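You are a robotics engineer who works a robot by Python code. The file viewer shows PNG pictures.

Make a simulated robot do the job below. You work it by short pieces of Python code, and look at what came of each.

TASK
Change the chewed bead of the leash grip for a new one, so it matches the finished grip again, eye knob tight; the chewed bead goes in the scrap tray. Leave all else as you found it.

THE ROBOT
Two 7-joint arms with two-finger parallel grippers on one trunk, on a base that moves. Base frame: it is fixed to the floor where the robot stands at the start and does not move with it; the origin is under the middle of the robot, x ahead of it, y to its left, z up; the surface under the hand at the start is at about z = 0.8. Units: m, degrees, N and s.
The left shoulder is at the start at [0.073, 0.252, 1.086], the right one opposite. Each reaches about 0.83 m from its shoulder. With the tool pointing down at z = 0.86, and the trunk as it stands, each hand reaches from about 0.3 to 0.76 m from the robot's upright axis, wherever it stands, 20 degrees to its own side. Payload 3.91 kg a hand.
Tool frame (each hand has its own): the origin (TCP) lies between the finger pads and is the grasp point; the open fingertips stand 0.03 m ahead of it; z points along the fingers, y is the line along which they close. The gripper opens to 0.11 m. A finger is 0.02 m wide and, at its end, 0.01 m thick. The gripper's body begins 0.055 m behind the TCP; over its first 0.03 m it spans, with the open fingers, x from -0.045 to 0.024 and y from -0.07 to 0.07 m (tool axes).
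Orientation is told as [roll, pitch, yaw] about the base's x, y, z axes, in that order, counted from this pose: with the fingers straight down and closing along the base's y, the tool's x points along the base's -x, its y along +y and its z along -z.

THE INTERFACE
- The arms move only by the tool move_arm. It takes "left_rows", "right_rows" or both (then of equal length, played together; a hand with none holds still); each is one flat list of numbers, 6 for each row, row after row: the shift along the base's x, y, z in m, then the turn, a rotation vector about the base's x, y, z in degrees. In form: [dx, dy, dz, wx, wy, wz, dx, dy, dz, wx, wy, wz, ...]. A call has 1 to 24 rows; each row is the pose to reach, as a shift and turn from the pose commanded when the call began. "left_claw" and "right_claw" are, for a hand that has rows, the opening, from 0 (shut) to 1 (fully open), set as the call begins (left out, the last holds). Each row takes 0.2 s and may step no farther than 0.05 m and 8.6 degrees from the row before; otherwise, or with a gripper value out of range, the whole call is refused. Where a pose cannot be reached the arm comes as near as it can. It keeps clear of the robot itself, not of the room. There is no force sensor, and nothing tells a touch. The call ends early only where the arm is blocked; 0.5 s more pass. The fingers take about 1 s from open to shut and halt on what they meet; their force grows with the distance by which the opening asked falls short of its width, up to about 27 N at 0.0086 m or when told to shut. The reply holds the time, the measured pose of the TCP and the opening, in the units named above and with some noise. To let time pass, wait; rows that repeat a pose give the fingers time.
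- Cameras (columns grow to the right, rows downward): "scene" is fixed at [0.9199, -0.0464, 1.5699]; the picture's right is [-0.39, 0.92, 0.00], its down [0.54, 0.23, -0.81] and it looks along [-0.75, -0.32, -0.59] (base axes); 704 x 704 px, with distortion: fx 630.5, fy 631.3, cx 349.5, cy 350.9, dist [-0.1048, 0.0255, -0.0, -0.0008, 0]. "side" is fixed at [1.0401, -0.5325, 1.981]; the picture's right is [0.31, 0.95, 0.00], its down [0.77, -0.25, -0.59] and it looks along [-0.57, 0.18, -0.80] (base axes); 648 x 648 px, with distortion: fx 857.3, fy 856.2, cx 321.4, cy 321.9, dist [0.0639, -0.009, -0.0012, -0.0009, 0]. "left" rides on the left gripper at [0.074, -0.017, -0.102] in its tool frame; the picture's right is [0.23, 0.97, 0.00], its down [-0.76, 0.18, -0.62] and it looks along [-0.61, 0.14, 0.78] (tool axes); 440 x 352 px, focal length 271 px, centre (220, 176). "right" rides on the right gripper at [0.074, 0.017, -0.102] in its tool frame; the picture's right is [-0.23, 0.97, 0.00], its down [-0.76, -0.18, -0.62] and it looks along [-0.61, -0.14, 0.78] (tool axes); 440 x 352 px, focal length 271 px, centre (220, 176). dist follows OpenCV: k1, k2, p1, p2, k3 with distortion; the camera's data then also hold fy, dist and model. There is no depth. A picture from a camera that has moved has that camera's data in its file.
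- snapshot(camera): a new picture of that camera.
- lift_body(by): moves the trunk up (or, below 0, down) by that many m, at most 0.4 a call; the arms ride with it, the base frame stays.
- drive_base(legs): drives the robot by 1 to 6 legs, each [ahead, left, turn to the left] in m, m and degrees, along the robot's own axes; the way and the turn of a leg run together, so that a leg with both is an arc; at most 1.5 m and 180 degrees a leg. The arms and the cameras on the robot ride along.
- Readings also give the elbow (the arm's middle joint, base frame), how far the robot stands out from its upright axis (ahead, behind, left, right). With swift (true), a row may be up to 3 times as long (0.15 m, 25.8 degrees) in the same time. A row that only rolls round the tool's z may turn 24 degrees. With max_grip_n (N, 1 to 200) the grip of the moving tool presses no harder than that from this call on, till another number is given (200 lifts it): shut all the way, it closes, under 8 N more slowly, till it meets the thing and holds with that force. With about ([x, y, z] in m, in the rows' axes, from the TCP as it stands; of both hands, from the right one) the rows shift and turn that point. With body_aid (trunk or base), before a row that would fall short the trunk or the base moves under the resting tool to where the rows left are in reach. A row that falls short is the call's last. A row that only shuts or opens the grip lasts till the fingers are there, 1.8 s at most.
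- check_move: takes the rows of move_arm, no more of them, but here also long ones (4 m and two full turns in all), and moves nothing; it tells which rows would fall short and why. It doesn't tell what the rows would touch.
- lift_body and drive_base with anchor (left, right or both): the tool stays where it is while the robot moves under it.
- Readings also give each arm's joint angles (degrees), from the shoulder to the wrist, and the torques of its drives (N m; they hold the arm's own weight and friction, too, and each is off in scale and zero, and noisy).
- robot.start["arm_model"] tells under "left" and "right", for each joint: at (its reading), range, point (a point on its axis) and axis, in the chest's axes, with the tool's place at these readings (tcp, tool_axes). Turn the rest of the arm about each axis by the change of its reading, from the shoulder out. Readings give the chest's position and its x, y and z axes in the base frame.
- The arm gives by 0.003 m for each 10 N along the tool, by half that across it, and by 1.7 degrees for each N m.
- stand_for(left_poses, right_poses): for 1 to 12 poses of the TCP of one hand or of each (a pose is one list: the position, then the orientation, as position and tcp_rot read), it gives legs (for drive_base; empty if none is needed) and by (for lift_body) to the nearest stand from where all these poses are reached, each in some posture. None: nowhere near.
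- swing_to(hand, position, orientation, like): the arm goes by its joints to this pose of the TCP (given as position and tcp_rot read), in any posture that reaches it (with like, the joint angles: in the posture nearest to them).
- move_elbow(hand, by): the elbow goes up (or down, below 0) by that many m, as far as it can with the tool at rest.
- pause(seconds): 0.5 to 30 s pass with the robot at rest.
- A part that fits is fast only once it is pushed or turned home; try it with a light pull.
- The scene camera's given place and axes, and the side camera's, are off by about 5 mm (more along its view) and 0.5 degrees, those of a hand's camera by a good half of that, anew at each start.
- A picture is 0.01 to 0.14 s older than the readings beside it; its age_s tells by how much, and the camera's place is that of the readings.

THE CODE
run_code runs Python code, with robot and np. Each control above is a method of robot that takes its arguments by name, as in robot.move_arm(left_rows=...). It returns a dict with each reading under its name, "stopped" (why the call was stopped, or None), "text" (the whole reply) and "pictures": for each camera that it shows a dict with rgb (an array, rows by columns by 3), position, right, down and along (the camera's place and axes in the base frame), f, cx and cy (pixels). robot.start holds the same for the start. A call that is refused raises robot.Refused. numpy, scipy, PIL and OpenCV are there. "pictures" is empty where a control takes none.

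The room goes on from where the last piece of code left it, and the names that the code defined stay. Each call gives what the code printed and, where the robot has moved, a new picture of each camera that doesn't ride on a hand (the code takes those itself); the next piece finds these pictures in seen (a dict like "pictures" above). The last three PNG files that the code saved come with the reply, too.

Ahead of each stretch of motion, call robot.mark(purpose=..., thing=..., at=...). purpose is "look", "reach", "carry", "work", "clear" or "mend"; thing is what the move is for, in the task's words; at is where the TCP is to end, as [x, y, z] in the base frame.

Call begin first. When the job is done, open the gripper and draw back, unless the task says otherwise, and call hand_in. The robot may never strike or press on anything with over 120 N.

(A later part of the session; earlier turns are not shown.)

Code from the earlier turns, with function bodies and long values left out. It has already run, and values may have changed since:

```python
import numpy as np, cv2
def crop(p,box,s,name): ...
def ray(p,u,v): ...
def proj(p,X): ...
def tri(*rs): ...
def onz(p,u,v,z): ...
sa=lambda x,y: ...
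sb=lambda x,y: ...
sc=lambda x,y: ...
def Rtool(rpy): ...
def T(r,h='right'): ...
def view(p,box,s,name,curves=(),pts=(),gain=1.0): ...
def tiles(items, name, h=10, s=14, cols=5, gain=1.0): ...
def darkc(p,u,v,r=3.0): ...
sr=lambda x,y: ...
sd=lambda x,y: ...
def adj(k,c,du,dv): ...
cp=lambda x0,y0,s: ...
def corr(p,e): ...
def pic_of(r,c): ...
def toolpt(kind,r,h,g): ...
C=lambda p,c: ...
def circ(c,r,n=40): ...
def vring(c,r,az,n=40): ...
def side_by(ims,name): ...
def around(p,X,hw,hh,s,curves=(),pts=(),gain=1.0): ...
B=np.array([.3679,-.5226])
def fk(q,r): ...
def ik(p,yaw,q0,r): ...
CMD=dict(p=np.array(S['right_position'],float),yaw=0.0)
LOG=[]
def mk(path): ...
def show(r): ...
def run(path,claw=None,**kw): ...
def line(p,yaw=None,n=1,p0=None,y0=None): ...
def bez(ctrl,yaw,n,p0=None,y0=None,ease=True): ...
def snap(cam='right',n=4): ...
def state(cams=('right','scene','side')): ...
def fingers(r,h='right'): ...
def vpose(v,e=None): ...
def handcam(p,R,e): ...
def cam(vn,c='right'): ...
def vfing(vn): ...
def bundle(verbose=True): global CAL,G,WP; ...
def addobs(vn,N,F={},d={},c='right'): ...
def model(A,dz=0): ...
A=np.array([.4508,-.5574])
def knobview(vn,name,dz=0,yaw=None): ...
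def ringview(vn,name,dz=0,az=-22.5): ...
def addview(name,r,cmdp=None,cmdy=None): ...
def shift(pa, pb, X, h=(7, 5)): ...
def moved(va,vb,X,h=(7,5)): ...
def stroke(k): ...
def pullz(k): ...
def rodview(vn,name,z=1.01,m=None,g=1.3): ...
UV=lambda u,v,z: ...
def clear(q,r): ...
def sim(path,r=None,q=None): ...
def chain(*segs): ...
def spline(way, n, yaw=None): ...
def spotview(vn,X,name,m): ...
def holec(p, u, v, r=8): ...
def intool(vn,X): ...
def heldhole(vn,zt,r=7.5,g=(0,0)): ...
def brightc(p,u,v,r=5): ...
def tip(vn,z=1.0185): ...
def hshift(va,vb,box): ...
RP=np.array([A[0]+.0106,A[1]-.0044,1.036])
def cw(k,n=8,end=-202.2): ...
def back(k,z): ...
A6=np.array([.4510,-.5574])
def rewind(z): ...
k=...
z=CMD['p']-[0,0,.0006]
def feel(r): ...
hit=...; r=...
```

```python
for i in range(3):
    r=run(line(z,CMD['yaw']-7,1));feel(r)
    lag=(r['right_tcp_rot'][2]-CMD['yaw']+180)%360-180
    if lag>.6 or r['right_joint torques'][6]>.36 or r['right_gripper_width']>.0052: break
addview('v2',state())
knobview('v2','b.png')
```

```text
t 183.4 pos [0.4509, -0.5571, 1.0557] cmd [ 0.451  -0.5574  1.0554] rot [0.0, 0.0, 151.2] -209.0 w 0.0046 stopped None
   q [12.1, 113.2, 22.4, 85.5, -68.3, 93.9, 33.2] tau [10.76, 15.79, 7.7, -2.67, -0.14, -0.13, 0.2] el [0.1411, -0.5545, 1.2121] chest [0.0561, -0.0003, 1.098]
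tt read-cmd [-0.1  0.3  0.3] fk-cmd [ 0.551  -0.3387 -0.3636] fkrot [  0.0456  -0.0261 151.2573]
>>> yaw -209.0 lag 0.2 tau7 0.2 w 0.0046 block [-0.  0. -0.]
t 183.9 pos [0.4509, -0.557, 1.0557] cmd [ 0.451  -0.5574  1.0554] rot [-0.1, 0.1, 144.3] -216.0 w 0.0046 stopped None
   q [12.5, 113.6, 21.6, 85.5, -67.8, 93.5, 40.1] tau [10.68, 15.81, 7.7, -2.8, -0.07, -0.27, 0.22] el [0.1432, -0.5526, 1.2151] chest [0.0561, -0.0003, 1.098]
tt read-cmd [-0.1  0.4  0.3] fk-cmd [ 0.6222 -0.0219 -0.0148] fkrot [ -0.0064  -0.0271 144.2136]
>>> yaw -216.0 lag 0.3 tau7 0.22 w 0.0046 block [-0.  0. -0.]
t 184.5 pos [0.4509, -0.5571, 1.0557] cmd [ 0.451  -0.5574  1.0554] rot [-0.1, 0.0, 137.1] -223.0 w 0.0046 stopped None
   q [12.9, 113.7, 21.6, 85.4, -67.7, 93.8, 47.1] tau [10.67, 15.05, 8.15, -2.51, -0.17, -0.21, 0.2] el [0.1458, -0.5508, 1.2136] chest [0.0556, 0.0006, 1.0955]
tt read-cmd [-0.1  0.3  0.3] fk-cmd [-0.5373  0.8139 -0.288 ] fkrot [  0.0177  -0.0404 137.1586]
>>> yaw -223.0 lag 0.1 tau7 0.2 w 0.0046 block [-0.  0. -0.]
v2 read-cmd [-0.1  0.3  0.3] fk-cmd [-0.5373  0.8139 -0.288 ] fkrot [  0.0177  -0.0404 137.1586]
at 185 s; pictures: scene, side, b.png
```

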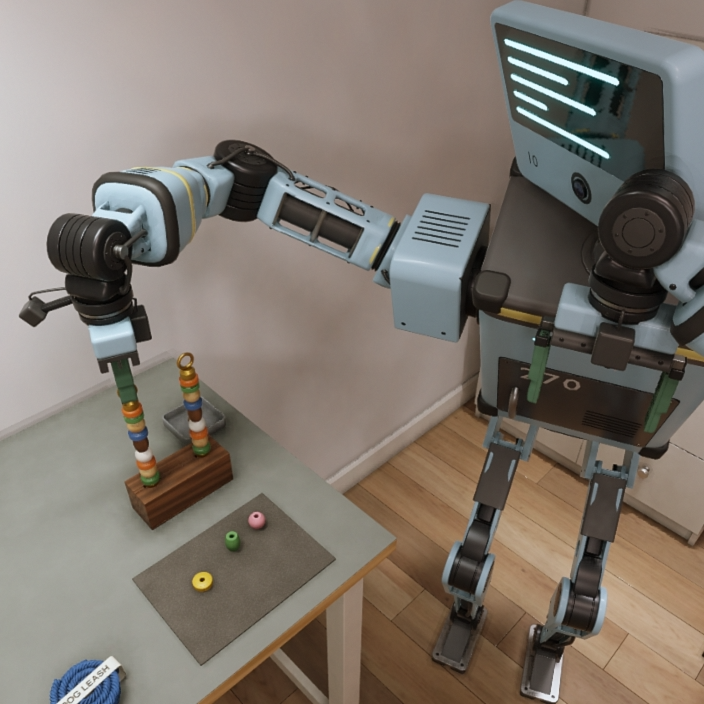

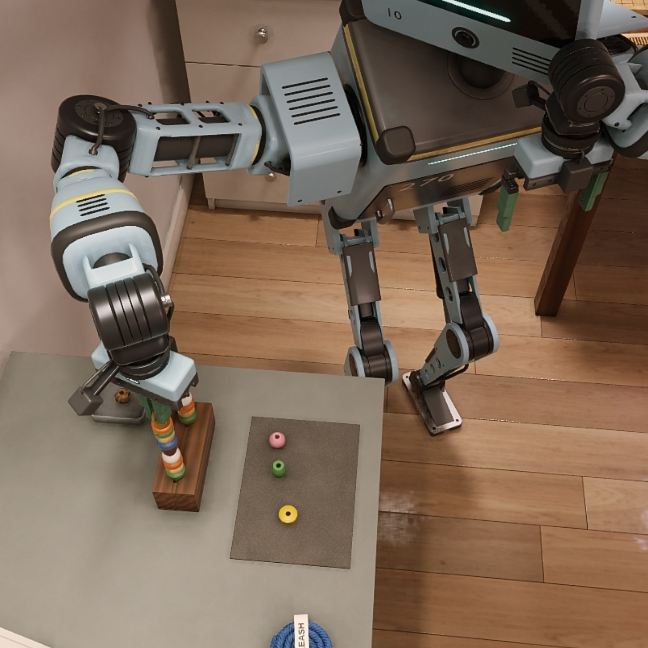

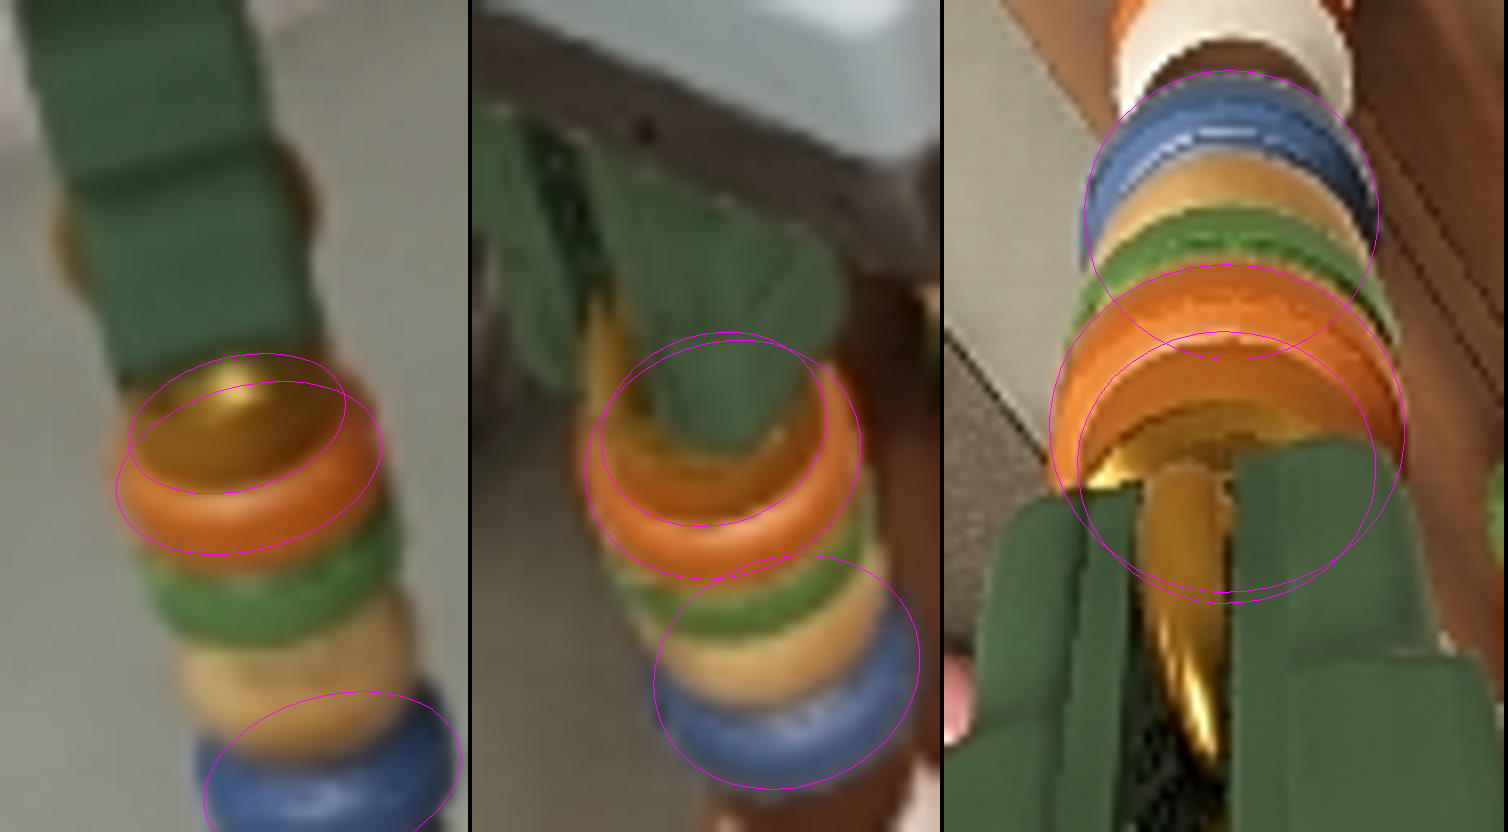

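```python
for i in range(8):
    r=run(line(z,CMD['yaw']-11,1));feel(r)
    lag=(r['right_tcp_rot'][2]-CMD['yaw']+180)%360-180
    if lag>.6 or r['right_joint torques'][6]>.36 or r['right_gripper_width']>.0052 or np.abs(moved('u7','tt',WP['blk2'],(6,6))[0]).max()>1: break
addview('v3',state())
knobview('v3','b.png')
side_by([around(cam(v,c),[*A,.865],18,18,10) for c in('scene','side') for v in('u7','v3')],'a.png')
```

```text
t 185.1 pos [0.4509, -0.557, 1.0557] cmd [ 0.451  -0.5574  1.0554] rot [-0.1, 0.0, 126.6] -234.0 w 0.0047 stopped None
   q [13.5, 114.3, 20.2, 85.4, -67.0, 93.0, 57.4] tau [10.11, 15.97, 7.58, -2.95, -0.14, -0.21, 0.33] el [0.1463, -0.5513, 1.2166] chest [0.0555, 0.0008, 1.0957]
tt read-cmd [-0.1  0.4  0.3] fk-cmd [-0.4381  0.7517 -0.399 ] fkrot [ -0.0421   0.0109 126.54  ]
>>> yaw -234.0 lag 0.6 tau7 0.33 w 0.0047 block [-0.  0. -0.]
v3 read-cmd [-0.1  0.4  0.3] fk-cmd [-0.4381  0.7517 -0.399 ] fkrot [ -0.0421   0.0109 126.54  ]
at 185 s; pictures: scene, side, b.png, a.png
```

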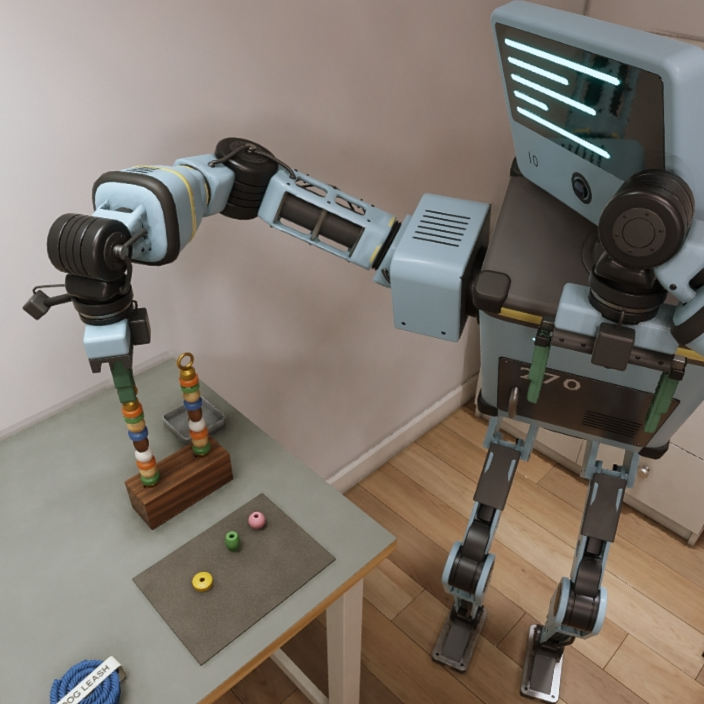

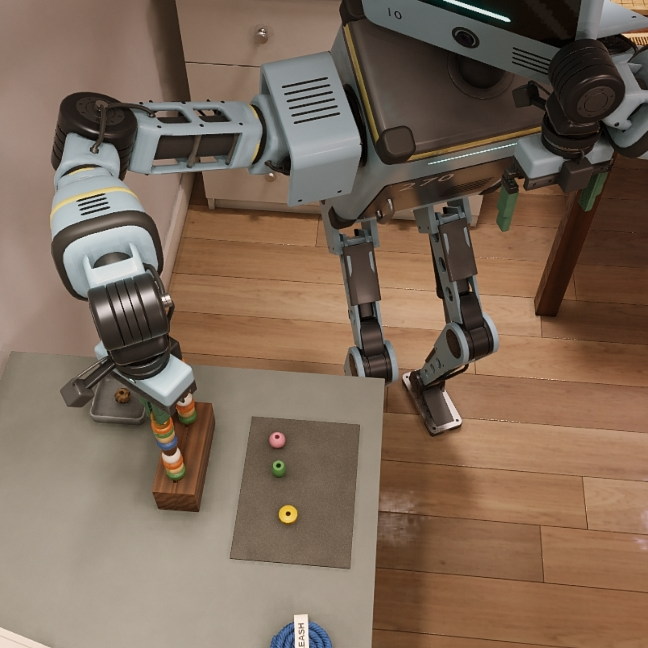

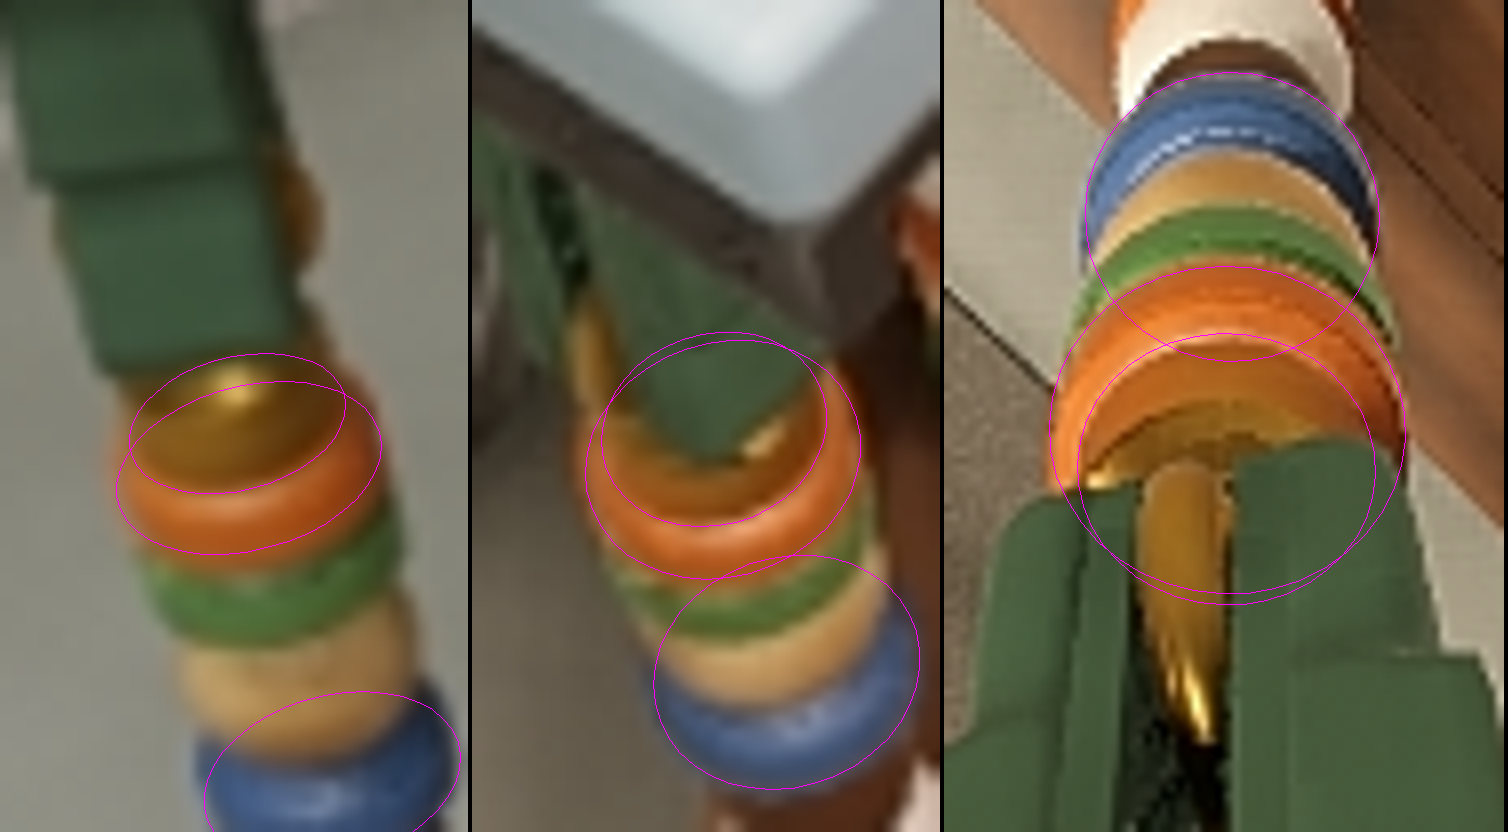

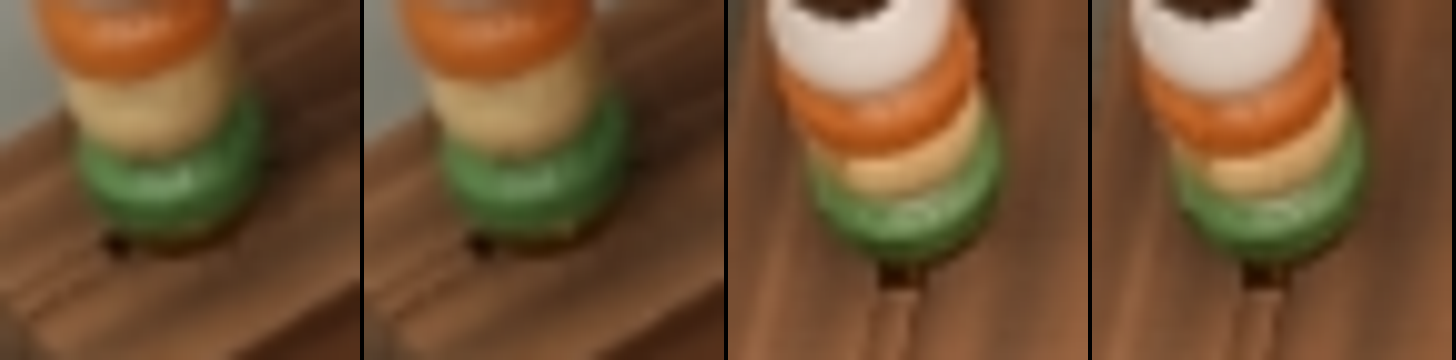

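```python
r=run(line(z,CMD['yaw']-3,1));feel(r)
addview('v4',state())
side_by([view(cam(v),(190,95,245,165),8,None,gain=1.3) for v in('v2','v3','v4')],'a.png')
```

```text
t 185.6 pos [0.4509, -0.557, 1.0557] cmd [ 0.451  -0.5574  1.0554] rot [0.0, -0.1, 123.4] -237.0 w 0.0047 stopped None
   q [13.7, 114.5, 19.8, 85.4, -66.8, 92.8, 60.4] tau [10.38, 15.28, 7.3, -2.8, -0.11, -0.16, 0.23] el [0.1442, -0.5494, 1.2202] chest [0.0555, 0.0007, 1.0957]
tt read-cmd [-0.1  0.4  0.3] fk-cmd [-0.4348  0.5612 -0.2583] fkrot [ -0.0488   0.0388 123.45  ]
>>> yaw -237.0 lag 0.4 tau7 0.23 w 0.0047 block [-0.07  0.   -0.09]
v4 read-cmd [-0.1  0.4  0.3] fk-cmd [-0.4348  0.5612 -0.2583] fkrot [ -0.0488   0.0388 123.45  ]
at 186 s; pictures: scene, side, a.png
```

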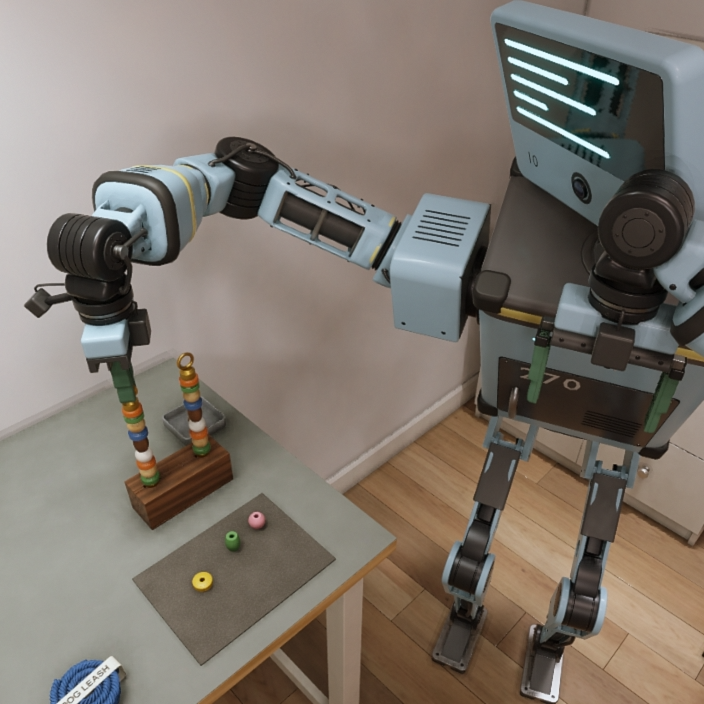

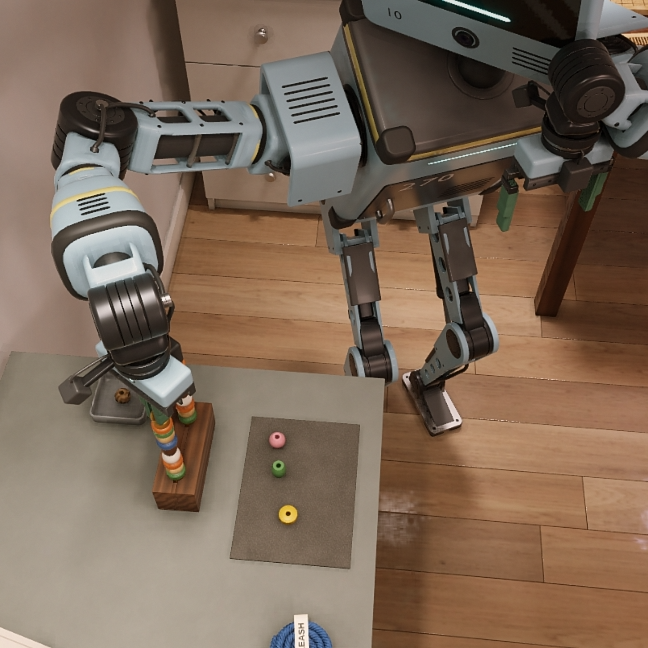

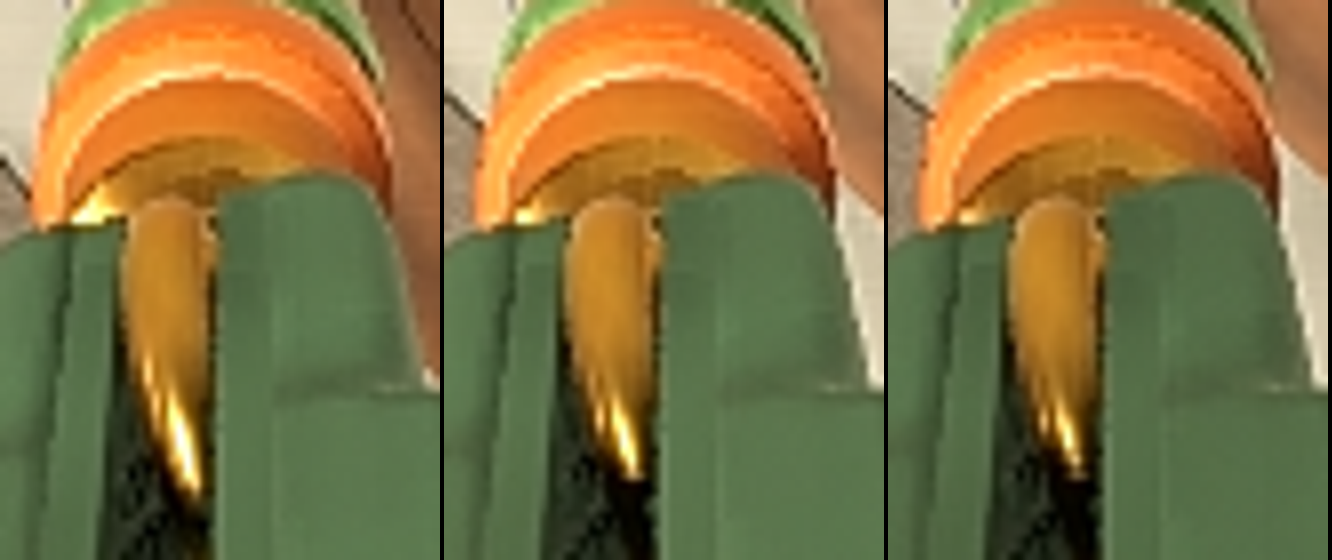

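```python
END=UV(.53,-.25,1.17)
robot.mark(purpose='clear',thing='eye knob',at=END.tolist())
run(line(CMD['p']),claw=0.5)
path=spline([[*A6,1.10],[*A6,1.15],END],8)
r=run(path)
addview('z',state())
side_by([view(cam(v,'scene'),(105,340,245,535),5,None) for v in('s0','z')],'a.png')
side_by([view(cam(v,'side'),(80,330,380,580),2,None) for v in('s0','z')],'b.png')
view(cam('z'),(0,0,440,352),3,'c.png')
for n,X in dict(knobA=[*A,1.016],orangeA=[*A,1.0],blueA=[*A,.957],lowA=[*A,.87],ringB=[*B,1.037],lowB=[*B,.87],blk=WP['blk2'],pink=WP['hpink'],green=WP['hgreen'],yellow=WP['hyellow'],tray=UV(.524,-.504,.815)).items(): print(n,moved('s0','z',np.array(X),(8,5))[0])
```

```text
t 186.4 pos [0.4508, -0.557, 1.0556] cmd [ 0.451  -0.5574  1.0554] rot [0.0, 0.0, 122.7] -237.0 w 0.0548 stopped None
   q [13.7, 114.6, 19.7, 85.4, -66.7, 92.8, 61.0] tau [9.84, 15.61, 7.78, -2.85, -0.15, -0.13, 0.08] el [0.1439, -0.5485, 1.2181] chest [0.0555, 0.0007, 1.0957]
t 188.5 pos [0.3928, -0.4337, 1.17] cmd [ 0.394  -0.4338  1.17  ] rot [-0.1, 0.1, 122.7] -237.0 w 0.0548 stopped None
   q [27.3, 122.7, 25.8, 99.8, -53.3, 102.5, 79.8] tau [7.56, 12.87, 7.12, -4.33, -0.08, -0.02, 0.02] el [0.1106, -0.5263, 1.2763] chest [0.0554, 0.0004, 1.0959]
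z read-cmd [-1.1853  0.0921  0.    ] fk-cmd [-0.5421  0.4939 -1.3863] fkrot [  0.0245   0.08   122.7679]
knobA [-0.08 -0.55 -0.75]
orangeA [ 0.08 -0.23 -0.12]
blueA [ 0.45 -0.35 -0.41]
lowA [ 0.21 -0.11  0.04]
ringB [-0.04 -0.   -0.08]
lowB [-0.    0.08  0.  ]
blk [-0.  0. -0.]
pink [0.1  0.05 0.01]
green [-0.  0.  0.]
yellow [-0.  0.  0.]
tray [-0.  0. -0.]
at 188 s; pictures: scene, side, a.png, b.png, c.png
```

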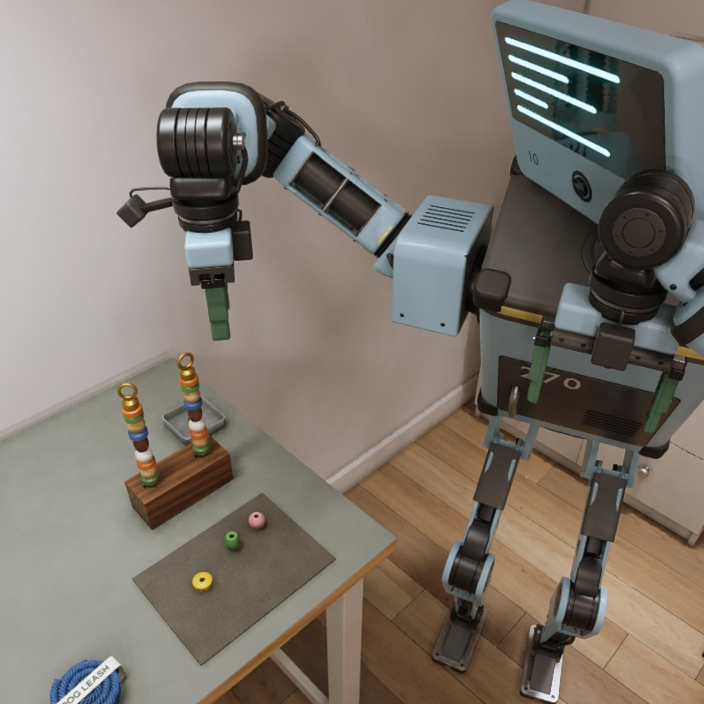

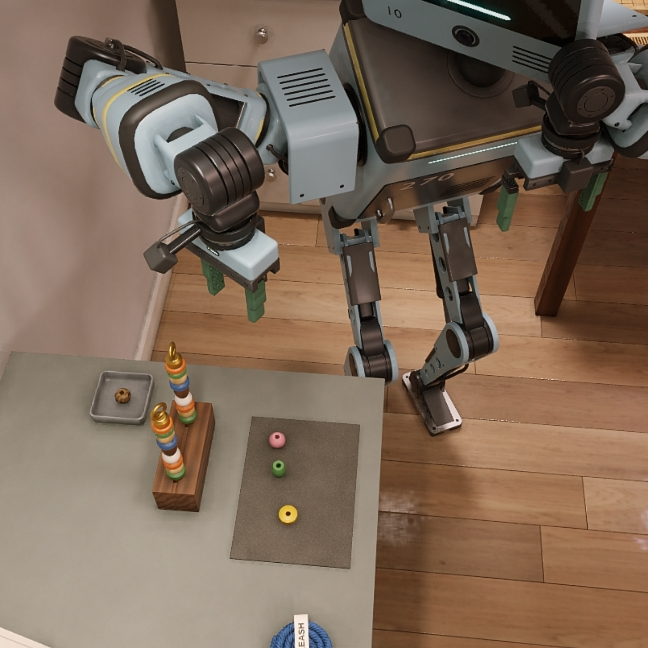

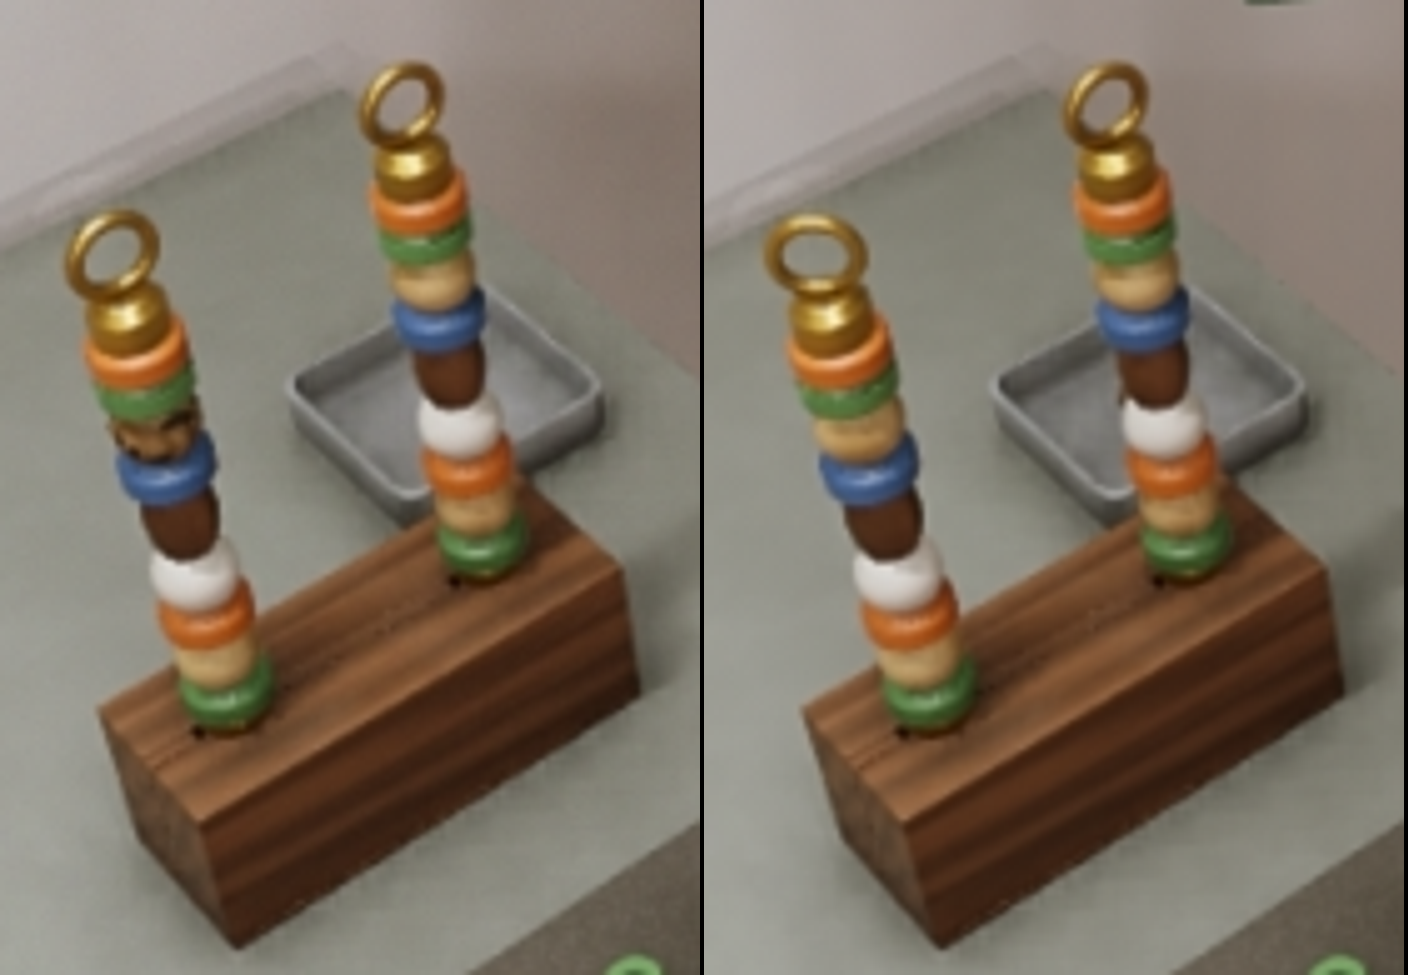

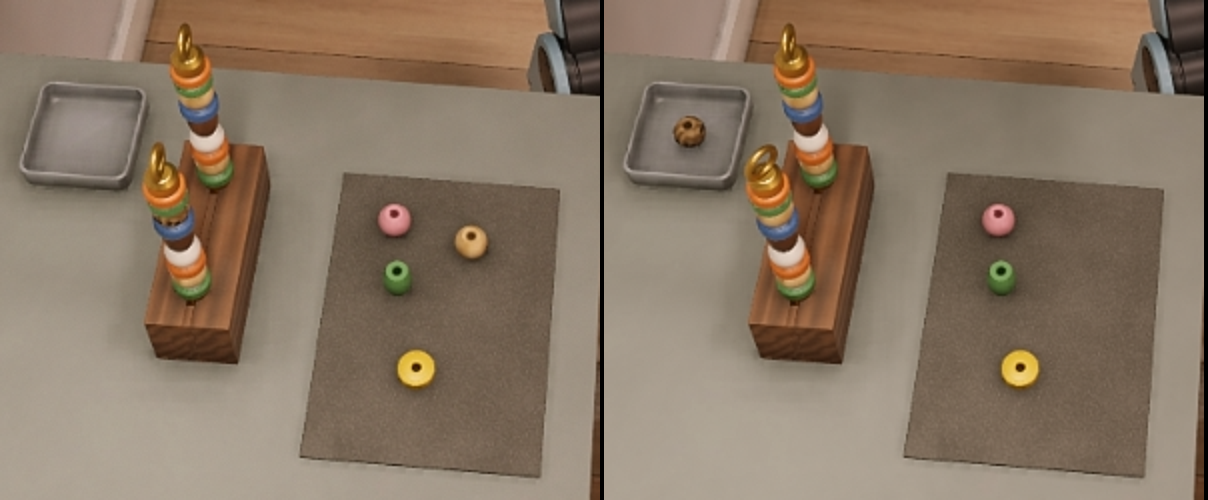

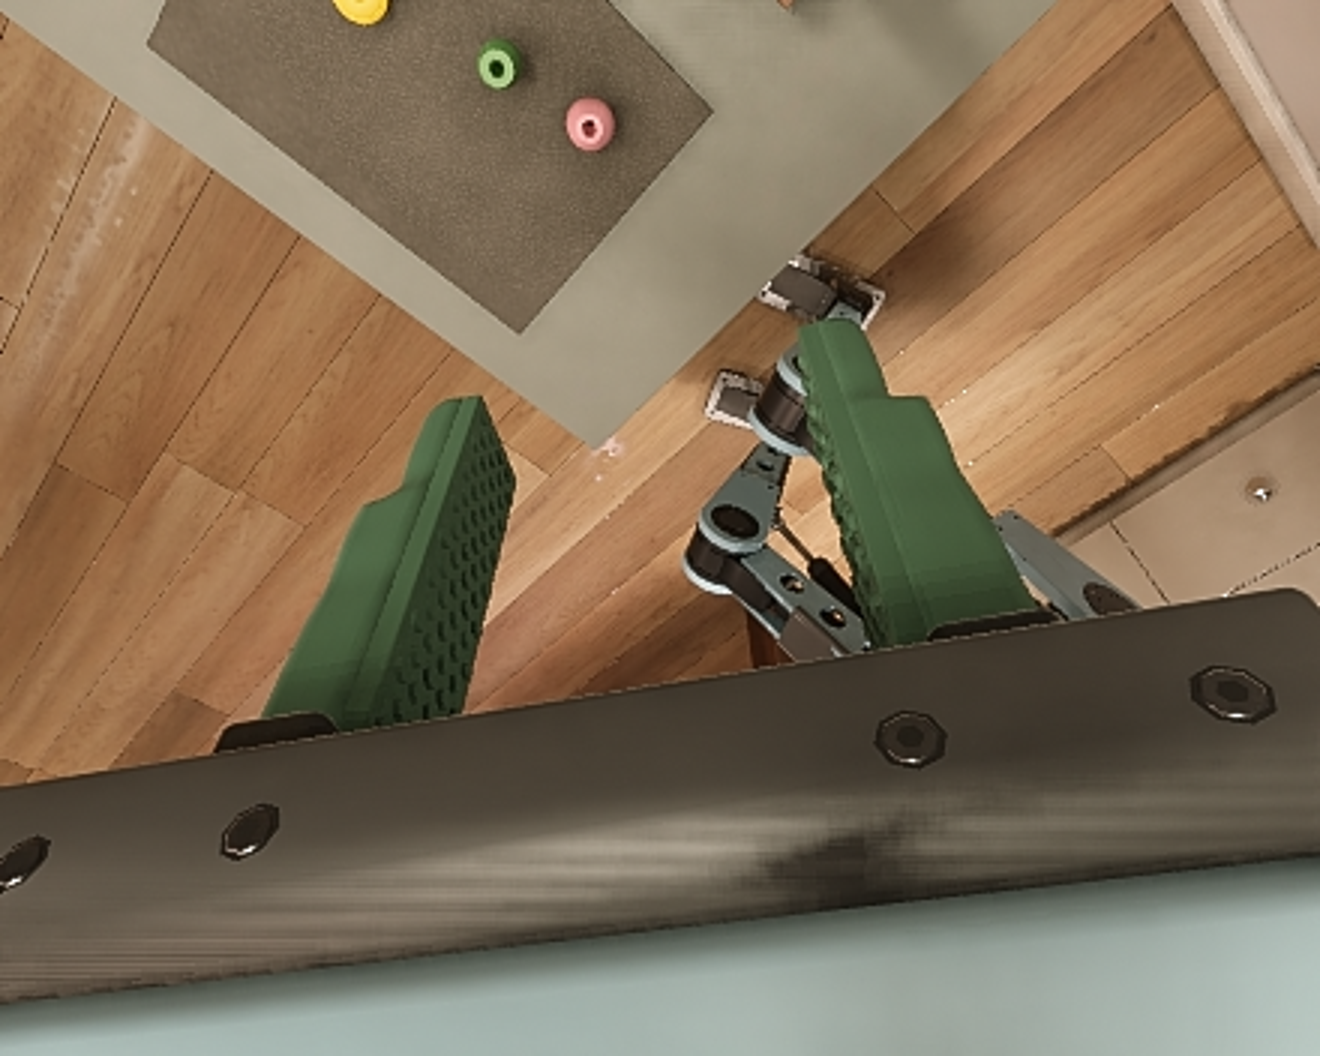

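Request:
hand_in()

```text
Handed in.
```

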